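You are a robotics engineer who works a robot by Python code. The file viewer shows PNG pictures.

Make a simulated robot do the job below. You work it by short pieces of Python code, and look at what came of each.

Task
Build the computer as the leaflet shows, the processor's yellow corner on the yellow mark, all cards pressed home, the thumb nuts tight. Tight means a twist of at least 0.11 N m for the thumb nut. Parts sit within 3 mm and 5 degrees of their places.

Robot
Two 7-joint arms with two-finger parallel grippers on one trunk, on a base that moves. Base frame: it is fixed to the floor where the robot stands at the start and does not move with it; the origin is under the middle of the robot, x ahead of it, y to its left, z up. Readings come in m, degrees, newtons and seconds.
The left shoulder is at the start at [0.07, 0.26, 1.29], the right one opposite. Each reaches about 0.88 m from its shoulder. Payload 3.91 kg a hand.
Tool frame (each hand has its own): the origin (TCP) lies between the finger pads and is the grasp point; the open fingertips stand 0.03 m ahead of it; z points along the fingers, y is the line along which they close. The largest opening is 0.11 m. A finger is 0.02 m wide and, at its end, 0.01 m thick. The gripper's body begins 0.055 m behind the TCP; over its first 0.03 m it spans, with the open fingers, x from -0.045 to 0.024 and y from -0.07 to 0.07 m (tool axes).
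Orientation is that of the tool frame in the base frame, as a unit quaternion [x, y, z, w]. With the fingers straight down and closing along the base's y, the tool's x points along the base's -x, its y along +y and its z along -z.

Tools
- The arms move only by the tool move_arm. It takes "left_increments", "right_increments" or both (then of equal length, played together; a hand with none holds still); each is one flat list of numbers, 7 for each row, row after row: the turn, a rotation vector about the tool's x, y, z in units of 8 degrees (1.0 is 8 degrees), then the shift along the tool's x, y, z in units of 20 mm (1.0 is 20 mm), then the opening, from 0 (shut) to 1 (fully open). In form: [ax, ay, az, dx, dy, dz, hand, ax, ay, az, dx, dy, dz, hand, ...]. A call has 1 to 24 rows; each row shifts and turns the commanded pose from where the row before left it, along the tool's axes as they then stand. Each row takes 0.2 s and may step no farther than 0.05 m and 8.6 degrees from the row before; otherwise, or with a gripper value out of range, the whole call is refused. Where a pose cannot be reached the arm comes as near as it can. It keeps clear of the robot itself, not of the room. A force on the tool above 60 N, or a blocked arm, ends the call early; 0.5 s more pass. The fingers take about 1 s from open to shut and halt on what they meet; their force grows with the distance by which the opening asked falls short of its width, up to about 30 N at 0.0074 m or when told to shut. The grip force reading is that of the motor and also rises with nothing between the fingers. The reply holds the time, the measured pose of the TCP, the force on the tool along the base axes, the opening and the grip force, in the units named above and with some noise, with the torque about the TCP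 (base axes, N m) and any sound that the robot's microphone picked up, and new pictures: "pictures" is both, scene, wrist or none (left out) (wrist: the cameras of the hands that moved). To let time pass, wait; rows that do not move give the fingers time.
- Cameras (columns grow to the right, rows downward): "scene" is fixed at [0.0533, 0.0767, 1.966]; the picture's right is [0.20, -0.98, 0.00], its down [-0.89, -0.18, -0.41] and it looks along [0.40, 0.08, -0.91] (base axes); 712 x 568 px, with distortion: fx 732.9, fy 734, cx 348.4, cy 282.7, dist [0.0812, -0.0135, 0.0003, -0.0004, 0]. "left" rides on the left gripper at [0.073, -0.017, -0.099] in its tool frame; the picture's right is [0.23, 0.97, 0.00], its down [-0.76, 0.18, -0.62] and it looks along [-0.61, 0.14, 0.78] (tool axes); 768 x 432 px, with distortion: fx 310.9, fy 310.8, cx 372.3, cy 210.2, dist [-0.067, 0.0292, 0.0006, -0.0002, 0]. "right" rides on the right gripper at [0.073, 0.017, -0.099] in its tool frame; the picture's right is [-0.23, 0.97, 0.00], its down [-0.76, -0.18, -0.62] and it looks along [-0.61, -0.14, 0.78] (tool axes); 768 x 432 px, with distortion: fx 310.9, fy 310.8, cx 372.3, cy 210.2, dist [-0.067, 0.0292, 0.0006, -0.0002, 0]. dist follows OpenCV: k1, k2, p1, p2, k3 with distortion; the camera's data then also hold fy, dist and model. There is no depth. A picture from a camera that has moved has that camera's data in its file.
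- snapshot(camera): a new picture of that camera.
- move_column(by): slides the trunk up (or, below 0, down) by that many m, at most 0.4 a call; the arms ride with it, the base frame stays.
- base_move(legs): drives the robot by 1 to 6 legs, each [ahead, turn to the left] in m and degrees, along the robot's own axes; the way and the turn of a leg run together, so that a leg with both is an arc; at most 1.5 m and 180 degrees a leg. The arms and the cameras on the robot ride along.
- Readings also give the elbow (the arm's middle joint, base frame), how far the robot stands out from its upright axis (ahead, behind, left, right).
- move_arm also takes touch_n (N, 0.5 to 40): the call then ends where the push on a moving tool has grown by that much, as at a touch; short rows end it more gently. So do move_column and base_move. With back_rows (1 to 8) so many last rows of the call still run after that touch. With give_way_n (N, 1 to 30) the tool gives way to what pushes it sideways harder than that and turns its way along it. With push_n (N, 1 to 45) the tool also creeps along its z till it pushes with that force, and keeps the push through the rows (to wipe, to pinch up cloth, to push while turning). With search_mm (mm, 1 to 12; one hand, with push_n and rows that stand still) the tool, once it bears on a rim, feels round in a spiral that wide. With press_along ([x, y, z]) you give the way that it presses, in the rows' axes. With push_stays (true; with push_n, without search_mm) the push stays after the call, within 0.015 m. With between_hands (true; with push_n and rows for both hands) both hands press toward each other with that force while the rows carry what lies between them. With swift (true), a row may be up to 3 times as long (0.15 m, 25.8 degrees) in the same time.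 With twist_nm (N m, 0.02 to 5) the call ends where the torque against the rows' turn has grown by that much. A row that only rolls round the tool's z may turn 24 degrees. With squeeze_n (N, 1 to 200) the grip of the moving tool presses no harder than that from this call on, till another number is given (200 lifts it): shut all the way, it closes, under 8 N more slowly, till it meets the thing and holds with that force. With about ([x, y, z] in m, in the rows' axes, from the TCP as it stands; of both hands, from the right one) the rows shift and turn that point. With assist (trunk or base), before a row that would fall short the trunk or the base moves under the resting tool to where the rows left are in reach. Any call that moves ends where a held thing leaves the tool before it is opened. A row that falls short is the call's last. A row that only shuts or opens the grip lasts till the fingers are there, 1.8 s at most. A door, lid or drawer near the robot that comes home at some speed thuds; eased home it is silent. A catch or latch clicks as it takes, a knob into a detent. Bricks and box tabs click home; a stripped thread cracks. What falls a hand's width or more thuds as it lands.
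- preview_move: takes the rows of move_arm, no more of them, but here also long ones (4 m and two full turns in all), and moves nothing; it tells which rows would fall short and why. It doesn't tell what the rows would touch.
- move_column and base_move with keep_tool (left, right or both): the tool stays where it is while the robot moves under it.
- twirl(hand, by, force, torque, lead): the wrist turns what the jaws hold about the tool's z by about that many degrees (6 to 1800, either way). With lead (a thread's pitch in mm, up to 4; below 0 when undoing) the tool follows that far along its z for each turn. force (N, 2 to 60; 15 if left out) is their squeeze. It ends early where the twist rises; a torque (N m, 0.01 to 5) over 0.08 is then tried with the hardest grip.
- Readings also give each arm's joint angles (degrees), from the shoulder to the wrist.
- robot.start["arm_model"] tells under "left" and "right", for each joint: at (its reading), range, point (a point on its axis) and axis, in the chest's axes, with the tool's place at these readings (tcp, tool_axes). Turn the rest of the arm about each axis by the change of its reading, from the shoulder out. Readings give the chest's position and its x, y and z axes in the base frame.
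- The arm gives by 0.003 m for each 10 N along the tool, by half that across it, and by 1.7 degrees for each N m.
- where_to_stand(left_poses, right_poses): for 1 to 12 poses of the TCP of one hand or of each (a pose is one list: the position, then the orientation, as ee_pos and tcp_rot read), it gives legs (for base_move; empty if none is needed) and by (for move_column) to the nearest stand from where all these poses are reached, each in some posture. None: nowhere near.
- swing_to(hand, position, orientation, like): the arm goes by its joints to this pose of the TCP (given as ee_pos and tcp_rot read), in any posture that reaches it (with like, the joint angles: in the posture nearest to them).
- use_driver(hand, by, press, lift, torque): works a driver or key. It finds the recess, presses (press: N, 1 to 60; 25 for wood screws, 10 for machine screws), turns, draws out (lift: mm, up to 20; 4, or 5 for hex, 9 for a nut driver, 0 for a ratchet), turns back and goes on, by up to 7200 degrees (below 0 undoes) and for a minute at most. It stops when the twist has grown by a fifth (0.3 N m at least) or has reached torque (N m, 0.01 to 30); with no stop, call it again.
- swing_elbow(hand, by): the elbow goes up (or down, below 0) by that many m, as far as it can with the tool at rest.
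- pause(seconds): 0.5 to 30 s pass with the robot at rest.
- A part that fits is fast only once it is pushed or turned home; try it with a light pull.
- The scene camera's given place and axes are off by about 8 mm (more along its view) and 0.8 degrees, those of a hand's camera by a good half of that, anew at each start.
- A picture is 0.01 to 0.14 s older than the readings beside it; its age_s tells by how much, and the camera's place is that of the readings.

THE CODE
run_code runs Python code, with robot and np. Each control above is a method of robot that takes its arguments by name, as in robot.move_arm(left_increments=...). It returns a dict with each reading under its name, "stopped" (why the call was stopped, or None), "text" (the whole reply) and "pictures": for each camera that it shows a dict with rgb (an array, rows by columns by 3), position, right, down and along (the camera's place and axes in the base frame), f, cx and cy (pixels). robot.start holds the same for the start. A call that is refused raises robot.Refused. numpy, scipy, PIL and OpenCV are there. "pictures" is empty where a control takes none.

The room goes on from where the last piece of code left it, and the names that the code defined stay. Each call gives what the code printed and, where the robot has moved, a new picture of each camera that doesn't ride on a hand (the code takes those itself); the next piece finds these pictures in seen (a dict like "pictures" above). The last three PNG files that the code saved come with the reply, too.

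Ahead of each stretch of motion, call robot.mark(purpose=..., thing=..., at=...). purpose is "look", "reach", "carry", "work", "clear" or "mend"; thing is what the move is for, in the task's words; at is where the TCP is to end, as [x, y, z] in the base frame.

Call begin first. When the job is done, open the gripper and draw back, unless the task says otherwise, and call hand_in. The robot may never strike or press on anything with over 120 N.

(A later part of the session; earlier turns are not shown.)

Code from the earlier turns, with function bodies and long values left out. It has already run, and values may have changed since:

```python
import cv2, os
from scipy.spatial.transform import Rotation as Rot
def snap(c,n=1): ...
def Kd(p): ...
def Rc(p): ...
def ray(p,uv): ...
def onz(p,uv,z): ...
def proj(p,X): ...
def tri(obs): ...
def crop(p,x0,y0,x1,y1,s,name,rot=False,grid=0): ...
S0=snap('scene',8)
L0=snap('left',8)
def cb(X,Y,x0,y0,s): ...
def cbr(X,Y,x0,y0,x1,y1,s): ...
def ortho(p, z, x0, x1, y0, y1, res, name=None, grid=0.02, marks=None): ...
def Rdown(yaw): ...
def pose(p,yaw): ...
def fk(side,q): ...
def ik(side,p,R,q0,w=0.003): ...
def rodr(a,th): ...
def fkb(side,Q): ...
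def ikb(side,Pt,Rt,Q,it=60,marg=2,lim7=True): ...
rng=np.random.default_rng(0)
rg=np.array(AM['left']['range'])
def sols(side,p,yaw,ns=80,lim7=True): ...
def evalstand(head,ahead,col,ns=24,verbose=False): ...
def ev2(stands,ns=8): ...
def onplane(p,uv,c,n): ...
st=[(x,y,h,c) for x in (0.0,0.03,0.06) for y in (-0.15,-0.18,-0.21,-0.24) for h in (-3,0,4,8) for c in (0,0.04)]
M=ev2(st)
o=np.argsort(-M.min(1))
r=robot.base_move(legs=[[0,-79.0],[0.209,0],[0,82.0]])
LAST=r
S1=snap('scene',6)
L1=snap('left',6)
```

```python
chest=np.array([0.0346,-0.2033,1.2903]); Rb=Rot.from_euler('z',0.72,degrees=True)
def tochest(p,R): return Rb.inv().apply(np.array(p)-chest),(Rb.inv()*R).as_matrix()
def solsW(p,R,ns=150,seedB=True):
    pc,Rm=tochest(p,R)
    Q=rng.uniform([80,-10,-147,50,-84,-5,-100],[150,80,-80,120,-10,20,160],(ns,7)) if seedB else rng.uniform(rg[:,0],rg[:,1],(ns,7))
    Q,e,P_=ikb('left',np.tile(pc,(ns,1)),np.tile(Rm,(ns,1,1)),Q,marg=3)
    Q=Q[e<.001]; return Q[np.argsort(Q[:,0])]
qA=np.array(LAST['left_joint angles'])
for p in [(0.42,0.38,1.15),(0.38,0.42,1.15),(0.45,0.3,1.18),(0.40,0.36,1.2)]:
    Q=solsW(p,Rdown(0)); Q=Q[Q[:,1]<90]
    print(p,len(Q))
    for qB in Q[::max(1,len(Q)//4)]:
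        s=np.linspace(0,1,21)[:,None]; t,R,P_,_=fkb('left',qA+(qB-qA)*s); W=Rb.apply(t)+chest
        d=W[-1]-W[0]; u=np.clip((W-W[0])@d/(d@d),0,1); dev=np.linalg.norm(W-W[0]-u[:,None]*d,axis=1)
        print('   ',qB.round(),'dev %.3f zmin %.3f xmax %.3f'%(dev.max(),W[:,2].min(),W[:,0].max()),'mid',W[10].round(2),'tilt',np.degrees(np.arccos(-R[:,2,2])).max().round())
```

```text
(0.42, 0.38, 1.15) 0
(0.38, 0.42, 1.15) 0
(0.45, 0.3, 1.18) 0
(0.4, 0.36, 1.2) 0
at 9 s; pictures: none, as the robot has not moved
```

```python
for p in [(0.42,0.38,1.15),(0.42,0.38,1.05),(0.5,0.2,1.15),(0.55,0.3,1.1)]:
    pc,Rm=tochest(p,Rdown(0)); print(p,pc)
    Q,P_=sols('left',pc,0,ns=200,lim7=False)
    for q,pp in list(zip(Q,P_))[::max(1,len(Q)//12)]: print('   ',q.round(0),'elbow',pp[3].round(2))
```

```text
(0.42, 0.38, 1.15) [ 0.3927  0.5784 -0.1403]
    [-21. 145. -25. 108. -24.  34. 128.] elbow [0.2  0.49 0.27]
    [ -21.  145.  -25.  108.  -24.   34. -232.] elbow [0.2  0.49 0.27]
    [-20. 114.  18. 103. -81.  21. 113.] elbow [0.15 0.6  0.15]
    [-19. 116.  15. 103. -79.  22. 113.] elbow [0.15 0.6  0.15]
    [-18. 116.  13. 103. -77.  23. 113.] elbow [0.15 0.6  0.16]
    [-18. 138. -17. 107. -37.  32. 124.] elbow [0.18 0.52 0.25]
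    [-17. 136. -15. 107. -42.  32. 123.] elbow [0.18 0.53 0.25]
    [-16. 130.  -7. 106. -53.  30. 119.] elbow [0.16 0.55 0.22]
    [112.   7.  90. 103.  82.  21. 159.] elbow [0.41 0.34 0.14]
    [ 113.    7.   90.  103.   81.   21. -202.] elbow [0.41 0.34 0.14]
    [ 116.    7.   94.  103.   76.   23. -203.] elbow [0.41 0.34 0.16]
    [128.   9. 109. 106.  54.  29. 152.] elbow [0.37 0.35 0.22]
    [145.  18. 131. 108.  19.  34. 141.] elbow [0.29 0.4  0.28]
    [154.  27. 145. 108.  -6.  35. 134.] elbow [0.24 0.45 0.28]
(0.42, 0.38, 1.05) [ 0.3927  0.5784 -0.2403]
    [-47. 103.  42. 103. -82.   7. 112.] elbow [0.16 0.62 0.05]
    [-41. 105.  32. 103. -78.   9. 113.] elbow [0.16 0.62 0.07]
    [ -37.  145.  -29.  108.   -6.   22. -227.] elbow [0.27 0.49 0.22]
    [-37. 144. -29. 108.  -8.  22. 133.] elbow [0.27 0.49 0.22]
    [-32. 111.  14. 105. -67.  13. 116.] elbow [0.17 0.61 0.11]
    [-30. 114.   8. 105. -62.  14. 117.] elbow [0.18 0.6  0.12]
    [ 99.   9.  95. 103.  82.   7. 159.] elbow [0.44 0.35 0.05]
    [102.   9.  99. 103.  76.   9. 157.] elbow [0.43 0.35 0.08]
    [126.  18. 128. 107.  34.  20. 146.] elbow [0.36 0.4  0.19]
    [ 134.   77. -140.  103.  -81.    7.  112.] elbow [0.16 0.62 0.06]
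    [ 136.   76. -144.  103.  -80.    8.  113.] elbow [0.16 0.62 0.06]
    [ 137.   76. -145.  103.  -79.    8. -247.] elbow [0.16 0.62 0.06]
    [139.  30. 145. 108.   4.  22. 137.] elbow [0.3  0.47 0.22]
(0.5, 0.2, 1.15) [ 0.4704  0.3974 -0.1403]
    [-52. 128.  59. 111. -82.  21. 144.] elbow [0.28 0.54 0.14]
    [-49. 129.  52. 111. -77.  22. 144.] elbow [0.28 0.54 0.16]
    [-39. 136.  33. 113. -62.  25. 147.] elbow [0.27 0.51 0.2 ]
    [-35. 141.  23. 113. -52.  27. 149.] elbow [0.27 0.49 0.23]
    [-33. 145.  17. 114. -45.  28. 151.] elbow [0.27 0.47 0.25]
    [113. -19.  98. 111.  82.  21. 178.] elbow [0.41 0.17 0.14]
    [ 114.  -19.   98.  111.   81.   21. -182.] elbow [0.41 0.17 0.14]
    [118. -18. 105. 111.  75.  22. 177.] elbow [0.4  0.17 0.17]
    [ 128.   52. -122.  111.  -81.   21. -216.] elbow [0.28 0.54 0.14]
    [ 131.   51. -128.  111.  -78.   22.  144.] elbow [0.28 0.54 0.16]
    [ 139.   -6.  140.  114.   33.   30. -191.] elbow [0.34 0.24 0.27]
    [ 140.   45. -145.  112.  -63.   25. -213.] elbow [0.27 0.51 0.2 ]
    [141.  -3. 145. 114.  27.  30. 168.] elbow [0.33 0.26 0.28]
(0.55, 0.3, 1.1) [ 0.5217  0.4968 -0.1903]
    [-62. 125.  58.  86. -82.  16. 118.] elbow [0.29 0.55 0.1 ]
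    [ -56.  128.   44.   88.  -73.   21. -239.] elbow [0.29 0.54 0.12]
    [-47. 136.  22.  92. -54.  29. 129.] elbow [0.29 0.51 0.17]
    [-44. 141.  11.  93. -42.  32. 134.] elbow [0.3  0.49 0.19]
    [-43. 145.   5.  94. -35.  33. 137.] elbow [0.3  0.48 0.21]
    [106.  -2. 100.  86.  82.  16. 186.] elbow [0.44 0.27 0.1 ]
    [ 112.   -1.  110.   89.   71.   22. -177.] elbow [0.43 0.28 0.13]
    [ 118.   55. -122.   86.  -82.   16.  118.] elbow [0.29 0.55 0.1 ]
    [ 119.   54. -124.   87.  -81.   17.  119.] elbow [0.29 0.55 0.1 ]
    [ 121.   53. -128.   87.  -78.   18.  120.] elbow [0.29 0.55 0.11]
    [ 128.   49. -144.   90.  -67.   24. -236.] elbow [0.29 0.53 0.14]
    [130.  11. 145.  95.  25.  35. 163.] elbow [0.37 0.35 0.22]
    [130.  11. 145.  95.  24.  35. 163.] elbow [0.37 0.35 0.22]
at 9 s; pictures: none, as the robot has not moved
```

```python
def marginB(pts,yaw,col,ns=14):
    pts=np.array(pts,float); pc=Rb.inv().apply(pts-chest-[0,0,col]); Rm=(Rb.inv()*Rdown(yaw)).as_matrix()
    Pt=np.repeat(pc,ns,0); Q=rng.uniform([85,-10,-145,50,-80,-5,30],[135,70,-105,110,-40,20,90],(len(Pt),7))
    rgm=rg.copy()
    Q,e,P_=ikb('left',Pt,np.tile(Rm,(len(Pt),1,1)),Q,it=25,marg=0)
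    # null-space climb on the margin
    for k in range(25):
        t,R,P_,A_=fkb('left',Q); J=np.concatenate([np.cross(A_,t[:,None]-P_),0.3*A_],2).transpose(0,2,1)
        nv=np.linalg.svd(J)[2][:,-1]
        f=lambda Q_:np.minimum(Q_-rg[:,0],rg[:,1]-Q_)[:,:6].min(1)
        s=np.where(f(Q+nv*1)>f(Q-nv*1),1,-1)[:,None]; Q=np.clip(Q+s*nv*(3 if k<18 else 1),rg[:,0],rg[:,1])
        Q,e,P_=ikb('left',Pt,np.tile(Rm,(len(Pt),1,1)),Q,it=1,marg=0)
    Q,e,P_=ikb('left',Pt,np.tile(Rm,(len(Pt),1,1)),Q,it=3,marg=0)
    m=np.minimum(Q-rg[:,0],rg[:,1]-Q).min(1); m[(e>.001)|(Q[:,1]>90)|(Q[:,2]>0)]=-99
    m=m.reshape(-1,ns); Q=Q.reshape(-1,ns,7); i=m.argmax(1)
    return m.max(1),Q[np.arange(len(m)),i]
names={'socket':(0.437,0.51),'gpu':(0.52,0.5),'wifi':(0.49,0.56),'ram':(0.365,0.49),'bay':(0.42,0.345),'cpu':(0.51,0.087),'brk':(0.41,0.08),'grille':(0.416,-0.163),'ssd2':(0.675,-0.15),'orange':(0.605,-0.17)}
zs=[0.92,0.96,1.0,1.04,1.08,1.12]
for col in (0,0.04,0.08):
    pts=[(x,y,z) for x,y in names.values() for z in zs]
    m,Q=marginB(pts,-88,col,ns=4); m=m.reshape(-1,len(zs)); Q=Q.reshape(-1,len(zs),7)
    print('col',col,zs)
    for k,mm,q in zip(names,m,Q): print('  %7s'%k,mm.round().astype(int),q[0].round(),q[3].round())
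```

```text
col 0 [0.92, 0.96, 1.0, 1.04, 1.08, 1.12]
   socket [ 22  17  12   7   2 -99] [  94.   72. -125.   63.  -62.   15.   -4.] [ 124.   72. -140.   67.  -77.   16.   -6.]
      gpu [21 18 14 10  6  2] [  87.   55. -126.   39.  -63.   28.   -7.] [ 108.   57. -137.   46.  -74.   29.   -9.]
     wifi [  6   7   5   0 -99 -99] [  79.   50. -141.   16.  -55.   52.  -12.] [  99.   51. -147.   21.  -73.   48.  -24.]
      ram [ 19  11   2 -99 -99 -99] [ 101.   85. -126.   82.  -65.    5.   -1.] [ 160.   84. -147.   85.  -84.    7.   -2.]
      bay [ 21  16  11   6   2 -99] [ 100.   74. -126.  103.  -63.   -3.   28.] [ 132.   75. -141.  109.  -78.    7.   32.]
      cpu [24 23 21 20 20 19] [  96.   37. -123.  107.  -60.   -4.   70.] [ 114.   37. -126.  115.  -64.    9.   76.]
      brk [16 12  8  6  5  5] [  90.   42. -117.  128.  -68.  -16.   84.] [ 125.   34. -140.  138.  -51.    0.   92.]
   grille [22 23 23 23 22 22] [  94.   -1. -119.  113.  -61.   -7.  112.] [ 111.    1. -112.  121.  -61.    7.  119.]
     ssd2 [11 13 14 14 14 13] [  89.  -12. -132.   40.  -59.   30.   63.] [ 102.   -9. -124.   48.  -70.   32.   61.]
   orange [19 20 20 20 20 20] [  90.   -4. -117.   66.  -65.   11.   73.] [ 106.   -3. -120.   75.  -64.   23.   81.]
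col 0.04 [0.92, 0.96, 1.0, 1.04, 1.08, 1.12]
   socket [27 22 17 12  7  2] [  84.   69. -120.   59.  -57.   16.   -4.] [ 114.   73. -135.   67.  -72.   15.   -5.]
      gpu [24 21 18 14 10  6] [  79.   51. -123.   30.  -59.   31.   -9.] [ 102.   57. -133.   46.  -70.   27.   -8.]
     wifi [  4   6   7   5   0 -99] [  71.   48. -143.   12.  -43.   57.   -1.] [  92.   52. -142.   20.  -70.   47.  -22.]
      ram [ 27  19  11   2 -99 -99] [  86.   82. -120.   79.  -57.    6.   -1.] [ 137.   87. -145.   84.  -82.    3.   -3.]
      bay [26 21 16 11  6  3] [  89.   73. -121.   99.  -58.   -5.   26.] [ 122.   75. -136.  108.  -73.    3.   31.]
      cpu [25 24 23 21 21 20] [  89.   36. -122.  103.  -59.   -7.   66.] [ 108.   37. -126.  114.  -62.    4.   74.]
      brk [21 16 12  8  6  5] [  86.   41. -120.  123.  -63.  -20.   80.] [ 116.   35. -138.  136.  -52.   -6.   90.]
   grille [22 22 23 23 23 22] [  88.   -1. -120.  108.  -62.  -11.  108.] [ 106.    0. -115.  119.  -60.    2.  118.]
     ssd2 [ 8 11 13 14 14 14] [  84.  -15. -138.   34.  -54.   33.   63.] [  96.   -9. -122.   45.  -70.   28.   59.]
   orange [18 19 20 20 20 20] [  84.   -5. -115.   60.  -66.    7.   68.] [ 101.   -3. -119.   73.  -64.   19.   79.]
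col 0.08 [0.92, 0.96, 1.0, 1.04, 1.08, 1.12]
   socket [31 27 22 17 12  7] [  74.   66. -116.   53.  -53.   17.   -5.] [ 104.   73. -130.   65.  -67.   15.   -5.]
      gpu [18 24 21 18 14 10] [  71.   46. -129.   21.  -51.   40.   -4.] [  95.   56. -129.   43.  -66.   27.   -7.]
     wifi [-99   4   6   7   5   0] [  63.   46. -147.    7.  -25.   61.   16.] [  86.   51. -140.   18.  -64.   48.  -18.]
      ram [ 33  27  19  11   2 -99] [  73.   79. -113.   74.  -51.    7.   -0.] [ 119.   87. -136.   83.  -73.    4.   -2.]
      bay [30 26 21 16 11  6] [  79.   71. -116.   94.  -54.   -6.   24.] [ 111.   75. -131.  106.  -68.   -1.   30.]
      cpu [27 25 24 22 22 21] [  83.   35. -120.   98.  -57.  -10.   62.] [ 102.   37. -124.  111.  -62.   -0.   72.]
      brk [25 21 16 12  8  6] [  81.   40. -122.  118.  -59.  -23.   75.] [ 107.   37. -135.  132.  -55.  -11.   88.]
   grille [23 22 22 23 23 23] [  82.   -0. -121.  103.  -61.  -15.  103.] [ 100.   -0. -117.  117.  -61.   -3.  115.]
     ssd2 [ 0  8 11 13 14 14] [  76.  -19. -147.   21.  -51.   40.   62.] [  92.  -10. -125.   42.  -66.   27.   59.]
   orange [17 18 19 20 20 20] [  77.   -6. -111.   51.  -67.    2.   61.] [  96.   -3. -119.   70.  -64.   15.   77.]
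at 9 s; pictures: none, as the robot has not moved
```

```python
sift=cv2.SIFT_create(nfeatures=6000,contrastThreshold=0.012)
def feats(p,s=2,mask=None):
    g=cv2.cvtColor(cv2.resize(p['rgb'],None,fx=s,fy=s,interpolation=cv2.INTER_CUBIC),cv2.COLOR_RGB2GRAY)
    k,d=sift.detectAndCompute(g,mask); return (np.array([a.pt for a in k])+.5)/s-.5-0.25/s,d
def match(p,q,ratio=.75):
    a,da=feats(p); b,db=feats(q); m=cv2.BFMatcher().knnMatch(da,db,k=2)
    m=[x for x,y in m if x.distance<ratio*y.distance]
    return a[[x.queryIdx for x in m]],b[[x.trainIdx for x in m]]
a,b=match(L0,L1); X=[]
for u,v in zip(a,b):
    if np.linalg.norm(u-v)<5: continue
    x,e=tri([(L0,u),(L1,v)]); X.append(np.r_[x,e[0]])
X=np.array(X); X=X[np.abs(X[:,3:]).max(1)<2.5]; print(len(X),np.median(X[:,3:],0))
Lf=X[(X[:,0]>0.57)&(X[:,1]>0.22)&(X[:,1]<0.62)&(X[:,0]<0.8),:3]
for it in range(4):
    c=Lf.mean(0); n=np.linalg.svd(Lf-c)[2][2]; n*=np.sign(n[2]); d=(Lf-c)@n; Lf=Lf[np.abs(d)<2.5*d.std()]
print(len(Lf),c,n,d.std()); leaf_c,leaf_n=c,n
print(X[(X[:,0]<0.57)|(X[:,1]<0.22)].round(4))

CMD={'p':np.array(LAST['left_ee_pos']),'R':Rot.from_quat(LAST['left_tcp_rot']),'g':1.0}
def path(wps,vmax=0.04,wmax=7.0,start=None,blend=0.03,ease=True,nmin=2):
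    """wps: list of (p,R,g). returns sampled poses on a corner-rounded path"""
    s0=start or CMD; W=[(np.array(s0['p'],float),s0['R'],s0['g'])]
    for w in wps: W.append((np.array(w[0],float),w[1] if w[1] is not None else W[-1][1],w[2] if w[2] is not None else W[-1][2]))
    L=[max(np.linalg.norm(b[0]-a[0])/vmax,np.degrees((a[1].inv()*b[1]).magnitude())/wmax,1e-6) for a,b in zip(W,W[1:])]
    cum=np.r_[0,np.cumsum(L)]
    def at(s):
        s=min(max(s,0),cum[-1]); i=min(np.searchsorted(cum,s,'right')-1,len(L)-1); u=(s-cum[i])/L[i]; a,b=W[i],W[i+1]
        return a[0]+u*(b[0]-a[0]),a[1]*Rot.from_rotvec((a[1].inv()*b[1]).as_rotvec()*u),a[2]+u*(b[2]-a[2])
    T=cum[-1]
    if ease and T>2.5:
        n=int(np.ceil(T+1.3)); w=np.ones(n); w[0]=.5; w[-1]=.4; w[-2]=.8
    else:
        n=max(nmin,int(np.ceil(T))); w=np.ones(n)
    ss=np.cumsum(w)/w.sum()*T; out=[]
    for s in ss:
        p,R,g=at(s); h=min(blend/vmax,s,T-s)
        if h>1e-6 and len(W)>2: p=np.mean([at(s+k*h)[0] for k in np.linspace(-1,1,7)],0)
        out.append((p,R,g))
    return out
def rows(poses,start=None):
    s0=start or CMD; p,R=np.array(s0['p']),s0['R']; o=[]
    for q,S,g in poses:
        o+=list((R.inv()*S).as_rotvec(degrees=True)/8)+list(R.inv().apply(q-p)/0.02)+[float(np.clip(g,0,1))]; p,R=q,S
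    return [float(v) for v in o]
def brief(r):
    e=np.array(r['left_ee_pos']); Rm=Rot.from_quat(r['left_tcp_rot'])
    print('t',r['time_s'],'pos',e,'err mm',((e-CMD['p'])*1000).round(1),'rot err',(Rm*CMD['R'].inv()).as_rotvec(degrees=True).round(2),'F',r['left_wrist_force'],'T',r['left_torque'],'w',r['left_gripper_width'],'gf',r['left_grasp_force'])
    print('   q',r['left_joint angles'],'chest z',r['chest position'][2],'stopped:',r['stopped'])
    known=('time_s','left_','right_','trunk travel','robot x','stands out','chest ')
    for l in r['text'].split('\n'):
        if not l.startswith(known): print('   |',l)
def run(poses,**kw):
    global LAST
    for i in range(0,len(poses),24):
        ch=poses[i:i+24]; r=robot.move_arm(left_increments=rows(ch),**kw); LAST=r
        CMD.update(p=np.array(ch[-1][0]),R=ch[-1][1],g=ch[-1][2])
        if r['stopped']: break
    brief(r); return r
def prev(poses):
    r=robot.preview_move(left_increments=rows(poses[:24])); print(len(poses),'rows:',r['text']); return r
def Rpitch(yaw,pitch): return Rot.from_euler('z',yaw,degrees=True)*Rot.from_euler('y',-pitch,degrees=True)*Rdown(0)
Rl=Rpitch(-5,24); pl=np.array([0.588,0.395,1.008])
for nm,t in [('tipA',[-.01,.065,.03]),('tipB',[-.01,-.065,.03]),('body',[-.045,.08,-.055]),('cam',[.073,-.017,-.099])]:
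    w=pl+Rl.apply(t); print(nm,w,(w-leaf_c)@leaf_n)
prev(path([(pl,Rl,1)]));
```

```text
356 [0. 0.]
254 [0.6494 0.3999 0.9429] [-0.8638 -0.0198  0.5035] 0.0008835880126299508
[[ 0.7355 -0.1191  0.8688 -0.4    -1.4   ]
 [ 0.603  -0.052   0.8672 -0.     -0.    ]
 [ 0.671  -0.0504  0.8886 -0.      0.1   ]
 [ 0.8005 -0.3103  0.4574  0.2     0.9   ]
 [ 0.7961 -0.3062  0.4553  0.1     0.8   ]
 [ 0.6615  0.0771  0.9049 -0.     -0.    ]
 [ 0.6603  0.0829  0.9049 -0.     -0.1   ]
 [ 0.6183  0.0777  0.8609  0.1     0.5   ]
 [ 0.6598  0.0862  0.8893 -0.     -0.1   ]
 [ 0.5642  0.0913  0.8571  0.      0.2   ]
 [ 0.5498  0.1369  0.907   0.3     1.5   ]
 [ 0.6501  0.1226  0.8729  0.      0.3   ]
 [ 0.6585  0.1418  0.8997 -0.      0.1   ]
 [ 0.6587  0.1496  0.8993 -0.      0.1   ]
 [ 0.5915  0.1837  0.8538  0.1     1.9   ]
 [ 0.5562  0.1862  0.8491  0.2     1.7   ]
 [ 4.7964 -0.4642 -2.1845 -0.1    -0.8   ]
 [ 0.4865  0.3106  0.8453 -0.     -1.5   ]
 [-8.2782 -1.3543  4.6092  0.9     1.9   ]
 [ 0.518   0.4121  0.8874  0.1    -1.9   ]
 [ 0.5192  0.4156  0.8655 -0.      0.2   ]
 [ 0.5205  0.4174  0.8735 -0.      0.3   ]
 [ 0.5157  0.4231  0.8598 -0.      0.    ]
 [ 0.519   0.4266  0.8624 -0.      0.1   ]
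 [ 0.4734  0.4362  0.8594 -0.1     0.5   ]
 [ 0.4809  0.4432  0.8593 -0.      0.1   ]
 [ 0.4843  0.446   0.8589 -0.      0.2   ]
 [ 0.4756  0.4388  0.9137  0.3    -2.2   ]
 [ 0.4513  0.4416  0.858  -0.1     0.8   ]
 [ 0.5283  0.4703  0.887  -0.      0.2   ]
 [ 0.4915  0.4634  0.8553 -0.      0.3   ]
 [ 0.516   0.4951  0.8901 -0.1     0.6   ]
 [ 0.5187  0.552   0.8625 -0.1     0.3   ]
 [ 0.5675  0.7993  0.8617  0.      0.1   ]
 [ 0.5556  0.8131  0.8386  0.     -0.    ]
 [ 0.5172  0.7806  0.8589 -0.1     0.3   ]
 [ 0.5161  0.7886  0.8591 -0.1     0.4   ]
 [ 0.5635  0.8699  0.8424  0.     -0.    ]
 [ 0.5598  0.8701  0.8382 -0.      0.2   ]]
tipA [0.6149 0.4579 0.9847] 0.04964375572789989
tipB [0.6036 0.3284 0.9847] 0.06198895783892814
body [0.6136 0.4731 1.0765] 0.09671396782124138
cam [0.48   0.3874 1.0687] 0.20994218094830516
9 rows: every row is in reach
at 9 s; pictures: scene
```

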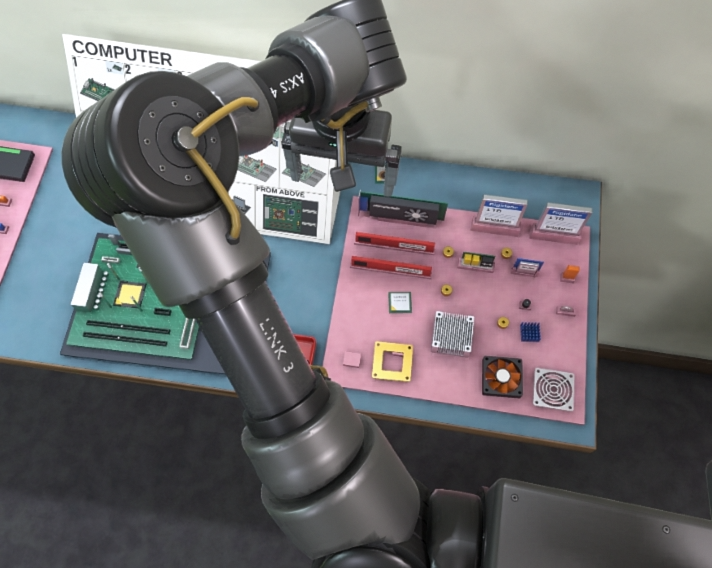

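```python
Rl=Rpitch(-5,28); pl=np.array([0.588,0.395,0.982])
for nm,t in [('tipA',[-.01,.065,.03]),('tipB',[-.01,-.065,.03]),('body',[-.045,.08,-.055]),('cam',[.073,-.017,-.099])]:
    w=pl+Rl.apply(t); print(nm,w,(w-leaf_c)@leaf_n)
ps=path([((0.55,0.35,1.06),Rpitch(-4,20),1),(pl,Rl,1)])
r=prev(ps)
if 'every row' in r['text']:
    robot.mark(purpose='look',thing='leaflet',at=list(pl))
    run(ps)
    L2=snap('left',8)
    crop(L2,100,0,650,300,3,'a.png',rot=True)
```

```text
tipA [0.6165 0.4578 0.9602] 0.0359778693565227
tipB [0.6052 0.3283 0.9602] 0.04832307146755095
body [0.6088 0.4735 1.0517] 0.08834319083580372
cam [0.476  0.3877 1.0351] 0.19643632617668705
10 rows: every row is in reach
t 11.4 pos [0.5862 0.3935 0.981 ] err mm [-1.8 -1.5 -1. ] rot err [0.01 0.21 0.27] F [-0.3, 0.2, 0.3] T [0.0, 0.0, 0.03] w 0.1096 gf 0.0
   q [-61.4, 116.0, 24.1, 86.3, -23.8, 6.1, 109.6] chest z 1.2908 stopped: None
   | left joints allow a turn about the tool's z of: [310.0, -60.0]
at 11 s; pictures: scene, a.png
```

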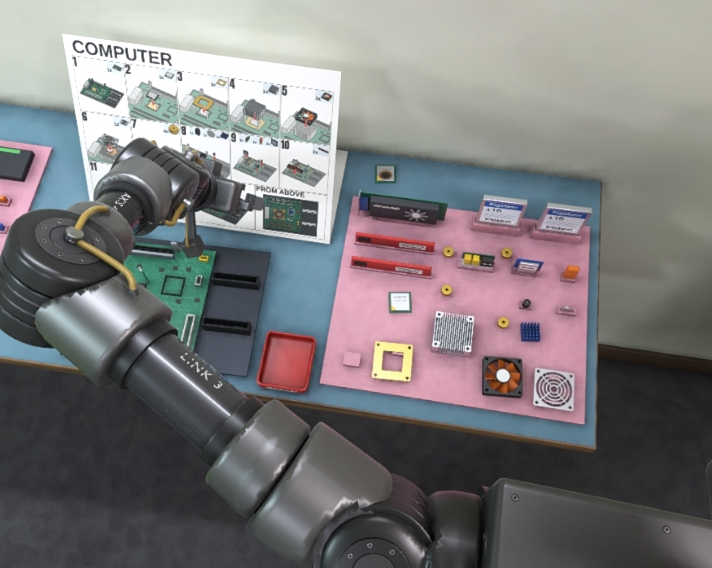

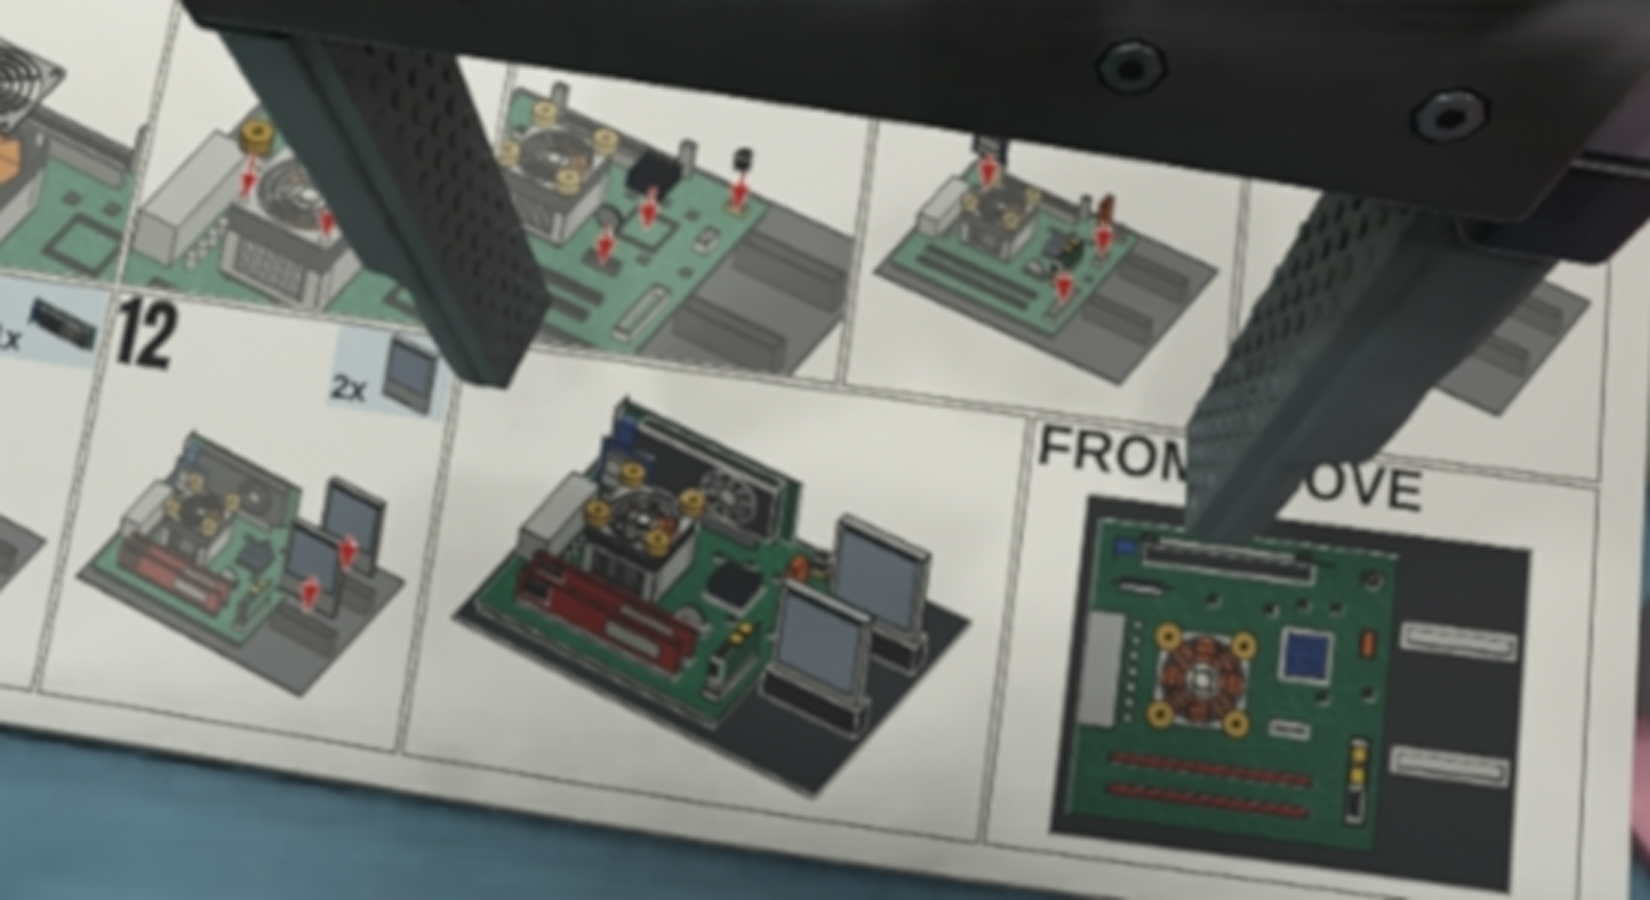

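```python
S2=snap('scene',8)
def sharp(im,s=1.0,a=1.2,gam=0.7):
    f=im.astype(np.float32); f=f+a*(f-cv2.GaussianBlur(f,(0,0),s)); return (255*(np.clip(f,0,255)/255)**gam).astype(np.uint8)
L2b=snap('left',24)
im=sharp(L2b['rgb'],1.0,2.0)
crop(im,320,30,505,172,8,'a.png',rot=True)
crop(im,135,0,305,140,8,'b.png',rot=True)
crop(sharp(S2['rgb'],1,.5,1.3),65,50,340,190,5,'c.png')
```

```text
at 11 s; pictures: a.png, b.png, c.png
```

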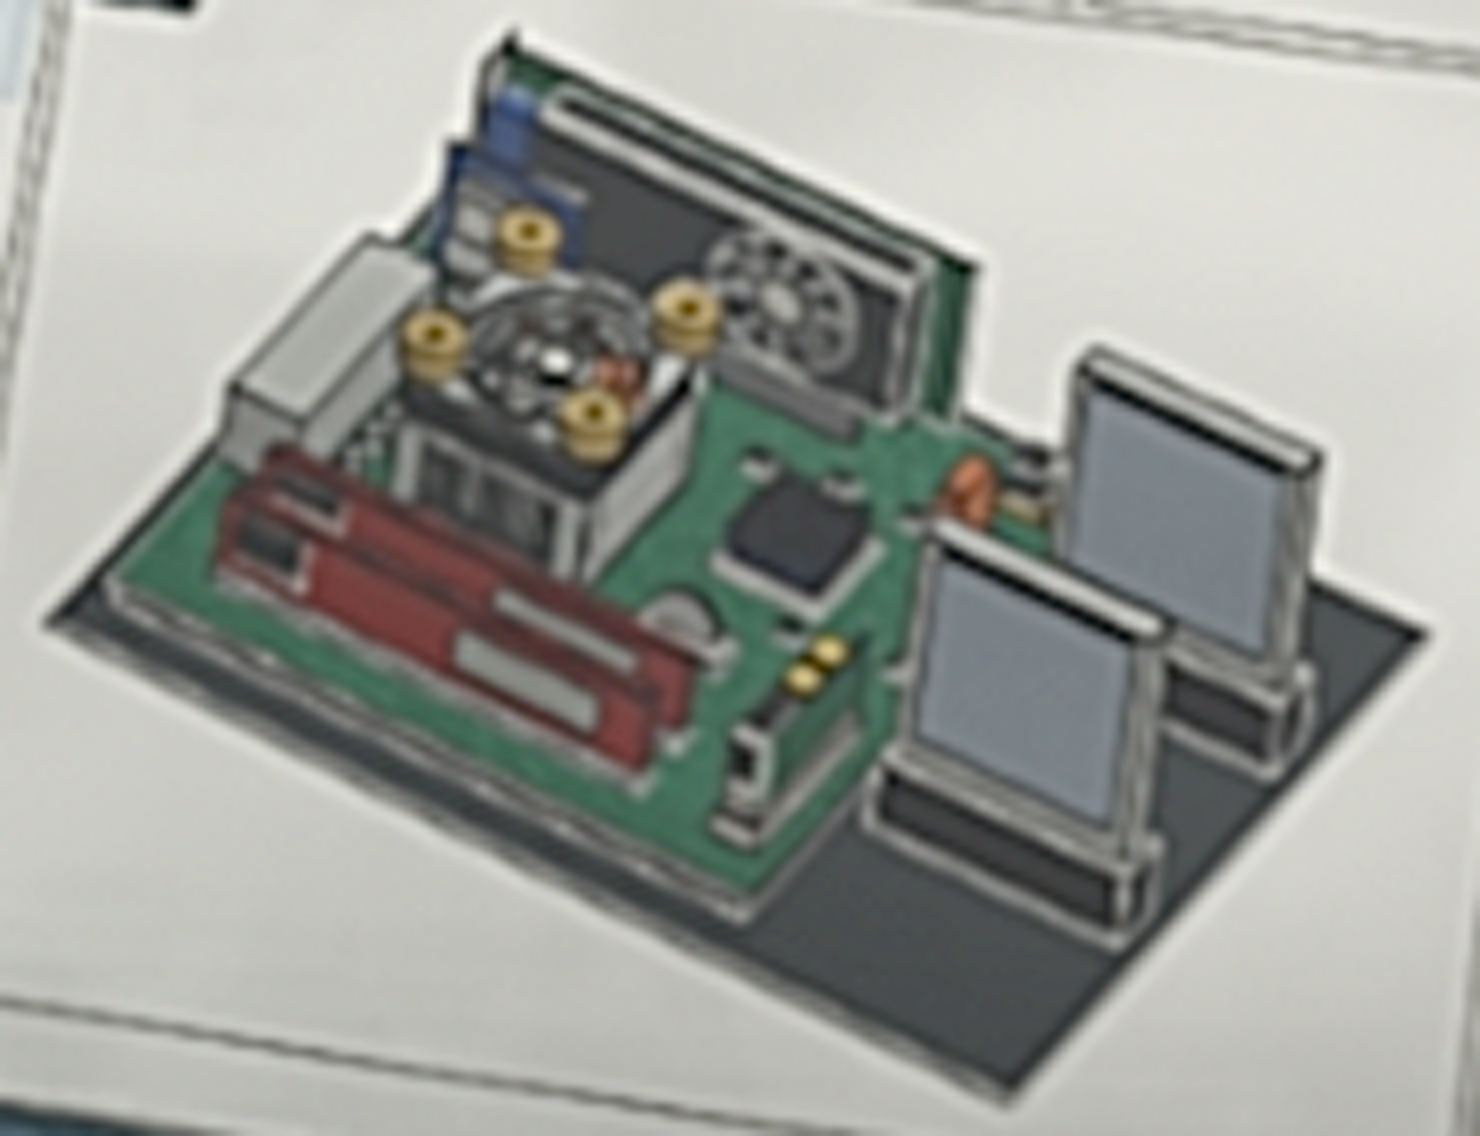

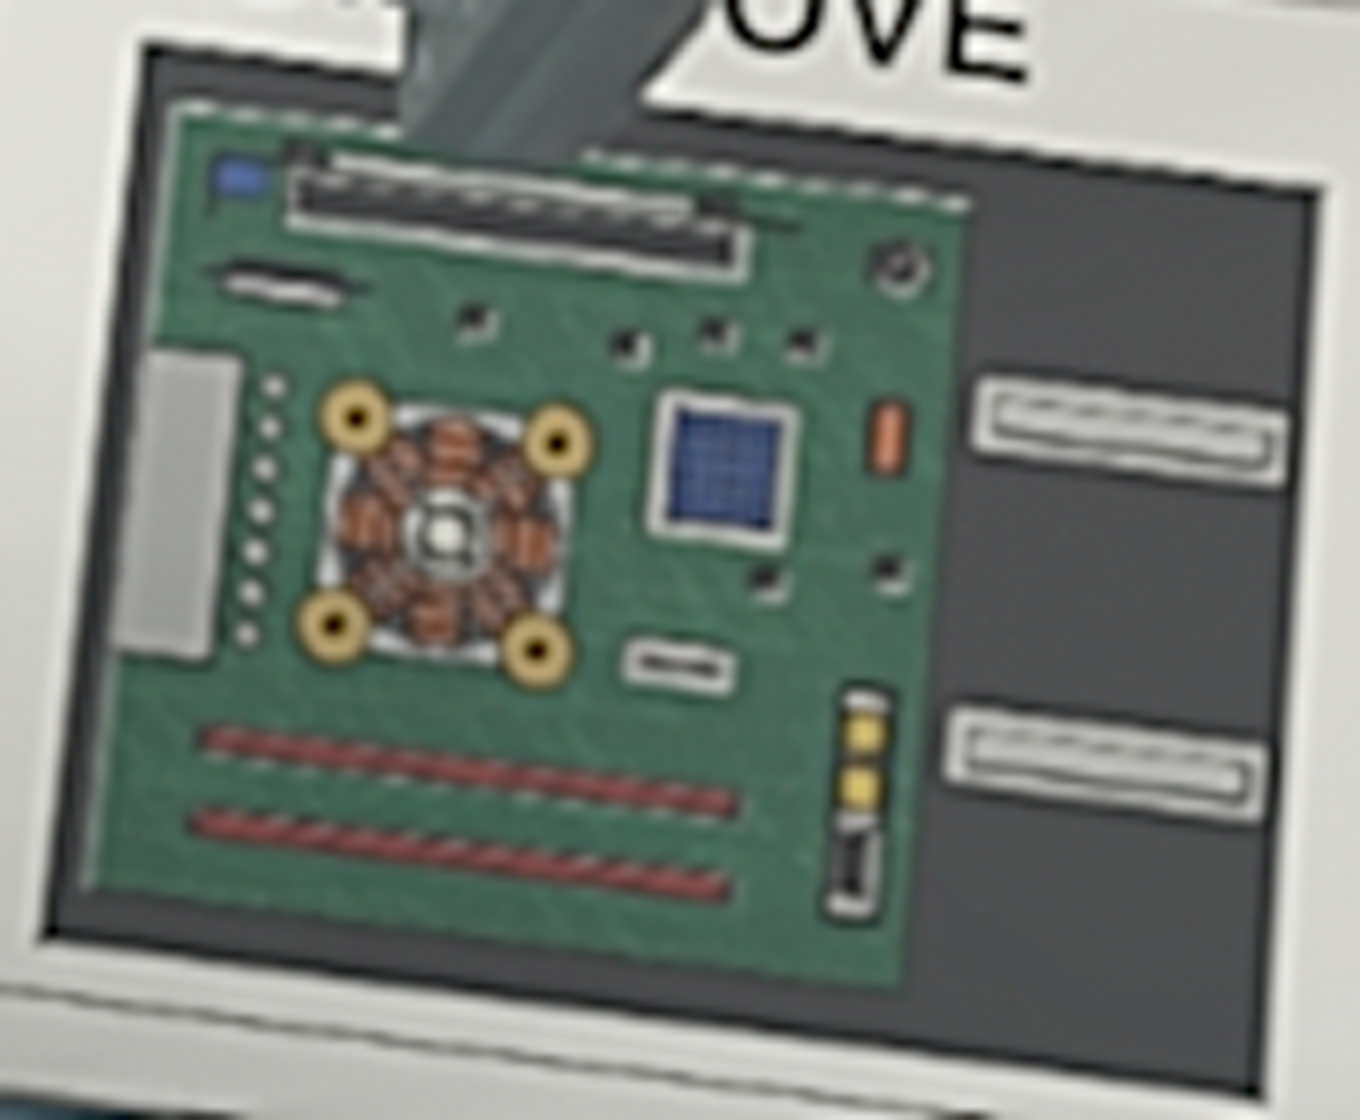

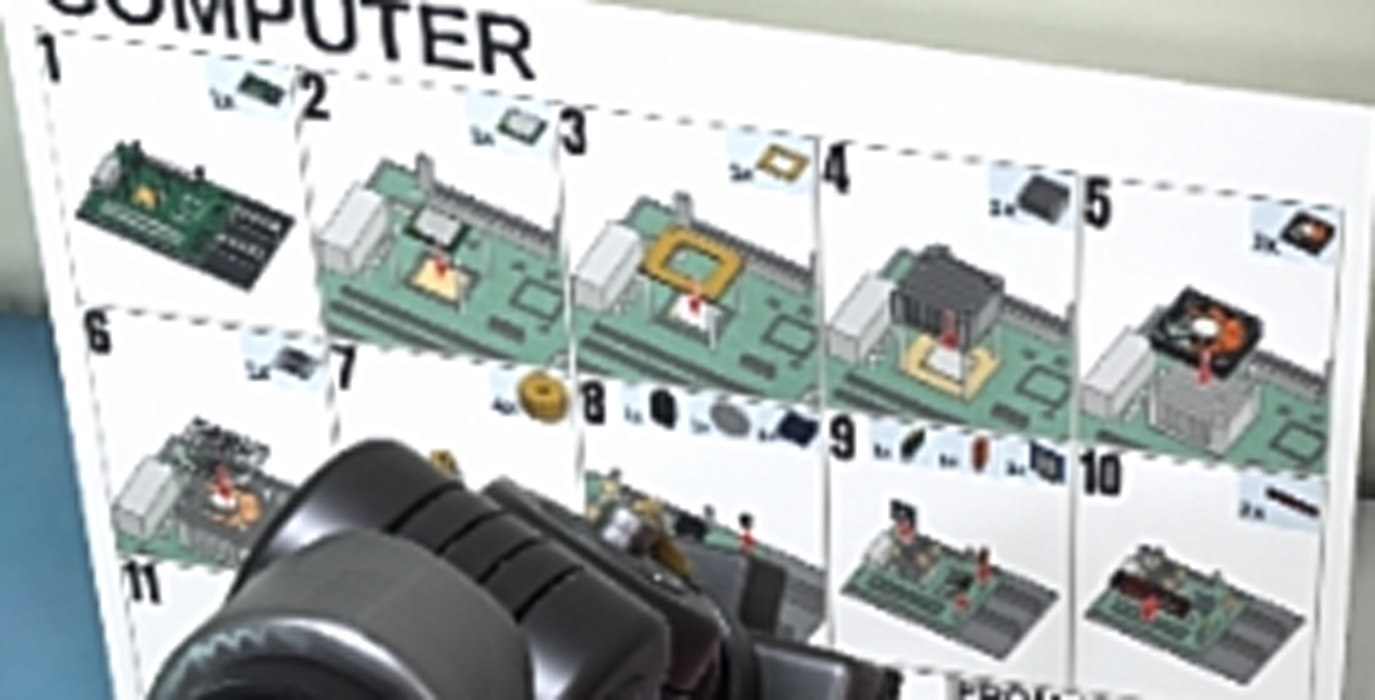

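```python
print(L2['position'],L2b['position'],CMD['p']+CMD['R'].apply([.073,-.017,-.099]))
ortho(S0,0.855,0.3,0.8,-0.25,0.65,0.0006,'a.png',0.05)
def allsol(p,R,ns=300):
    pc,Rm=tochest(p,R); Q=rng.uniform(rg[:,0],rg[:,1],(ns,7))
    Q,e,P_=ikb('left',np.tile(pc,(ns,1)),np.tile(Rm,(ns,1,1)),Q,marg=3,it=45); Q=Q[e<.001]; return Q[np.argsort(Q[:,0])]
def devs(qA,qB):
    s=np.linspace(0,1,21)[:,None]; t,R,P_,_=fkb('left',qA+(qB-qA)*s); W=Rb.apply(t)+chest
    d=W[-1]-W[0]; u=np.clip((W-W[0])@d/(d@d+1e-9),0,1); dev=np.linalg.norm(W-W[0]-u[:,None]*d,axis=1)
    return dev.max(),W[:,2].min(),W[:,0].max(),W[10].round(2),np.degrees(np.arccos(-R[:,2,2])).max()
for pa,ya in [((0.46,0.42,1.03),-45),((0.42,0.42,1.03),-88)]:
    QA=allsol(pa,Rdown(ya)); QA=QA[QA[:,1]>90]
    for pb in [(0.42,0.40,1.03),(0.47,0.3,1.03),(0.52,0.09,1.03)]:
        QB=solsW(pb,Rdown(-88),ns=40); QB=QB[(QB[:,1]<90)&(QB[:,2]<0)]
        for qa in QA[[0,len(QA)//2,-1]]:
            for qb in QB[[0,-1]]:
                print(pa,pb,qa.round(),qb.round(),'dev %.3f zmin %.3f xmax %.3f mid %s tilt %.0f'%devs(qa,qb))
```

```text
[0.4732 0.3875 1.0346] [0.4732 0.3875 1.0346] [0.476  0.3877 1.0351]
code23:10: RuntimeWarning: invalid value encountered in arccos
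  return dev.max(),W[:,2].min(),W[:,0].max(),W[10].round(2),np.degrees(np.arccos(-R[:,2,2])).max()
(0.46, 0.42, 1.03) (0.42, 0.4, 1.03) [-63. 107.  52.  85. -79.   9.  55.] [ 126.   78. -133.   98.  -81.    6.   19.] dev 0.106 zmin 0.979 xmax 0.460 mid [0.35 0.46 1.  ] tilt nan
(0.46, 0.42, 1.03) (0.42, 0.4, 1.03) [-63. 107.  52.  85. -79.   9.  55.] [ 133.   77. -144.   98.  -77.    7.   19.] dev 0.104 zmin 0.969 xmax 0.460 mid [0.35 0.45 0.99] tilt nan
(0.46, 0.42, 1.03) (0.42, 0.4, 1.03) [-45. 115.  19.  89. -61.  18.  62.] [ 126.   78. -133.   98.  -81.    6.   19.] dev 0.127 zmin 0.965 xmax 0.460 mid [0.33 0.46 0.99] tilt nan
(0.46, 0.42, 1.03) (0.42, 0.4, 1.03) [-45. 115.  19.  89. -61.  18.  62.] [ 133.   77. -144.   98.  -77.    7.   19.] dev 0.127 zmin 0.955 xmax 0.460 mid [0.33 0.45 0.97] tilt nan
(0.46, 0.42, 1.03) (0.42, 0.4, 1.03) [-41. 127.  -4.  93. -38.  25.  73.] [ 126.   78. -133.   98.  -81.    6.   19.] dev 0.168 zmin 0.948 xmax 0.460 mid [0.29 0.48 0.98] tilt nan
(0.46, 0.42, 1.03) (0.42, 0.4, 1.03) [-41. 127.  -4.  93. -38.  25.  73.] [ 133.   77. -144.   98.  -77.    7.   19.] dev 0.170 zmin 0.937 xmax 0.460 mid [0.29 0.47 0.96] tilt nan
(0.46, 0.42, 1.03) (0.47, 0.3, 1.03) [-63. 107.  52.  85. -79.   9.  55.] [ 108.   68. -115.  105.  -81.    5.   37.] dev 0.108 zmin 0.958 xmax 0.470 mid [0.37 0.41 0.97] tilt nan
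(0.46, 0.42, 1.03) (0.47, 0.3, 1.03) [-63. 107.  52.  85. -79.   9.  55.] [ 127.   62. -144.  107.  -66.   10.   41.] dev 0.123 zmin 0.928 xmax 0.470 mid [0.38 0.37 0.94] tilt nan
(0.46, 0.42, 1.03) (0.47, 0.3, 1.03) [-45. 115.  19.  89. -61.  18.  62.] [ 108.   68. -115.  105.  -81.    5.   37.] dev 0.126 zmin 0.950 xmax 0.470 mid [0.35 0.41 0.96] tilt nan
(0.46, 0.42, 1.03) (0.47, 0.3, 1.03) [-45. 115.  19.  89. -61.  18.  62.] [ 127.   62. -144.  107.  -66.   10.   41.] dev 0.143 zmin 0.920 xmax 0.470 mid [0.36 0.37 0.93] tilt nan
(0.46, 0.42, 1.03) (0.47, 0.3, 1.03) [-41. 127.  -4.  93. -38.  25.  73.] [ 108.   68. -115.  105.  -81.    5.   37.] dev 0.155 zmin 0.938 xmax 0.470 mid [0.33 0.42 0.96] tilt nan
(0.46, 0.42, 1.03) (0.47, 0.3, 1.03) [-41. 127.  -4.  93. -38.  25.  73.] [ 127.   62. -144.  107.  -66.   10.   41.] dev 0.173 zmin 0.908 xmax 0.470 mid [0.33 0.38 0.92] tilt nan
(0.46, 0.42, 1.03) (0.52, 0.09, 1.03) [-63. 107.  52.  85. -79.   9.  55.] [  99.   41. -103.  111.  -81.    4.   70.] dev 0.143 zmin 0.911 xmax 0.520 mid [0.4  0.3  0.91] tilt nan
(0.46, 0.42, 1.03) (0.52, 0.09, 1.03) [-63. 107.  52.  85. -79.   9.  55.] [ 122.   29. -144.  114.  -46.   12.   77.] dev 0.162 zmin 0.883 xmax 0.520 mid [0.44 0.2  0.88] tilt nan
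(0.46, 0.42, 1.03) (0.52, 0.09, 1.03) [-45. 115.  19.  89. -61.  18.  62.] [  99.   41. -103.  111.  -81.    4.   70.] dev 0.151 zmin 0.908 xmax 0.520 mid [0.39 0.29 0.91] tilt nan
(0.46, 0.42, 1.03) (0.52, 0.09, 1.03) [-45. 115.  19.  89. -61.  18.  62.] [ 122.   29. -144.  114.  -46.   12.   77.] dev 0.170 zmin 0.881 xmax 0.520 mid [0.42 0.19 0.88] tilt nan
(0.46, 0.42, 1.03) (0.52, 0.09, 1.03) [-41. 127.  -4.  93. -38.  25.  73.] [  99.   41. -103.  111.  -81.    4.   70.] dev 0.168 zmin 0.899 xmax 0.520 mid [0.37 0.3  0.9 ] tilt nan
(0.46, 0.42, 1.03) (0.52, 0.09, 1.03) [-41. 127.  -4.  93. -38.  25.  73.] [ 122.   29. -144.  114.  -46.   12.   77.] dev 0.189 zmin 0.873 xmax 0.520 mid [0.39 0.22 0.87] tilt nan
(0.42, 0.42, 1.03) (0.42, 0.4, 1.03) [-54. 101.  46.  94. -81.   6.  14.] [ 126.   78. -133.   98.  -81.    6.   19.] dev 0.072 zmin 0.979 xmax 0.420 mid [0.36 0.42 0.99] tilt nan
(0.42, 0.42, 1.03) (0.42, 0.4, 1.03) [-54. 101.  46.  94. -81.   6.  14.] [ 133.   77. -144.   98.  -77.    7.   19.] dev 0.076 zmin 0.969 xmax 0.421 mid [0.37 0.41 0.98] tilt nan
(0.42, 0.42, 1.03) (0.42, 0.4, 1.03) [-38. 137. -26. 101. -13.  24.  38.] [ 126.   78. -133.   98.  -81.    6.   19.] dev 0.194 zmin 0.928 xmax 0.420 mid [0.26 0.48 0.96] tilt nan
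(0.42, 0.42, 1.03) (0.42, 0.4, 1.03) [-38. 137. -26. 101. -13.  24.  38.] [ 133.   77. -144.   98.  -77.    7.   19.] dev 0.198 zmin 0.916 xmax 0.420 mid [0.25 0.47 0.95] tilt nan
(0.42, 0.42, 1.03) (0.42, 0.4, 1.03) [-32. 121.  -6.  99. -45.  20.  26.] [ 126.   78. -133.   98.  -81.    6.   19.] dev 0.132 zmin 0.952 xmax 0.420 mid [0.31 0.45 0.97] tilt nan
(0.42, 0.42, 1.03) (0.42, 0.4, 1.03) [-32. 121.  -6.  99. -45.  20.  26.] [ 133.   77. -144.   98.  -77.    7.   19.] dev 0.135 zmin 0.941 xmax 0.420 mid [0.31 0.43 0.96] tilt nan
(0.42, 0.42, 1.03) (0.47, 0.3, 1.03) [-54. 101.  46.  94. -81.   6.  14.] [ 109.   68. -115.  105.  -81.    5.   37.] dev 0.089 zmin 0.958 xmax 0.470 mid [0.38 0.37 0.96] tilt nan
(0.42, 0.42, 1.03) (0.47, 0.3, 1.03) [-54. 101.  46.  94. -81.   6.  14.] [ 127.   62. -144.  107.  -66.   10.   41.] dev 0.115 zmin 0.931 xmax 0.470 mid [0.39 0.32 0.93] tilt nan
(0.42, 0.42, 1.03) (0.47, 0.3, 1.03) [-38. 137. -26. 101. -13.  24.  38.] [ 109.   68. -115.  105.  -81.    5.   37.] dev 0.154 zmin 0.922 xmax 0.470 mid [0.29 0.42 0.94] tilt nan
(0.42, 0.42, 1.03) (0.47, 0.3, 1.03) [-38. 137. -26. 101. -13.  24.  38.] [ 127.   62. -144.  107.  -66.   10.   41.] dev 0.182 zmin 0.894 xmax 0.470 mid [0.29 0.38 0.91] tilt nan
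(0.42, 0.42, 1.03) (0.47, 0.3, 1.03) [-32. 121.  -6.  99. -45.  20.  26.] [ 109.   68. -115.  105.  -81.    5.   37.] dev 0.119 zmin 0.941 xmax 0.470 mid [0.34 0.39 0.95] tilt nan
(0.42, 0.42, 1.03) (0.47, 0.3, 1.03) [-32. 121.  -6.  99. -45.  20.  26.] [ 127.   62. -144.  107.  -66.   10.   41.] dev 0.149 zmin 0.913 xmax 0.470 mid [0.34 0.35 0.92] tilt nan
(0.42, 0.42, 1.03) (0.52, 0.09, 1.03) [-54. 101.  46.  94. -81.   6.  14.] [  99.   41. -103.  111.  -81.    4.   70.] dev 0.129 zmin 0.916 xmax 0.520 mid [0.4  0.26 0.92] tilt nan
(0.42, 0.42, 1.03) (0.52, 0.09, 1.03) [-54. 101.  46.  94. -81.   6.  14.] [ 122.   29. -144.  114.  -46.   12.   77.] dev 0.150 zmin 0.891 xmax 0.520 mid [0.44 0.15 0.89] tilt nan
(0.42, 0.42, 1.03) (0.52, 0.09, 1.03) [-38. 137. -26. 101. -13.  24.  38.] [  99.   41. -103.  111.  -81.    4.   70.] dev 0.175 zmin 0.887 xmax 0.520 mid [0.34 0.31 0.89] tilt nan
(0.42, 0.42, 1.03) (0.52, 0.09, 1.03) [-38. 137. -26. 101. -13.  24.  38.] [ 122.   29. -144.  114.  -46.   12.   77.] dev 0.200 zmin 0.866 xmax 0.520 mid [0.36 0.22 0.87] tilt nan
(0.42, 0.42, 1.03) (0.52, 0.09, 1.03) [-32. 121.  -6.  99. -45.  20.  26.] [  99.   41. -103.  111.  -81.    4.   70.] dev 0.148 zmin 0.906 xmax 0.520 mid [0.38 0.27 0.91] tilt nan
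(0.42, 0.42, 1.03) (0.52, 0.09, 1.03) [-32. 121.  -6.  99. -45.  20.  26.] [ 122.   29. -144.  114.  -46.   12.   77.] dev 0.171 zmin 0.883 xmax 0.520 mid [0.4  0.18 0.88] tilt nan
at 11 s; pictures: a.png
```

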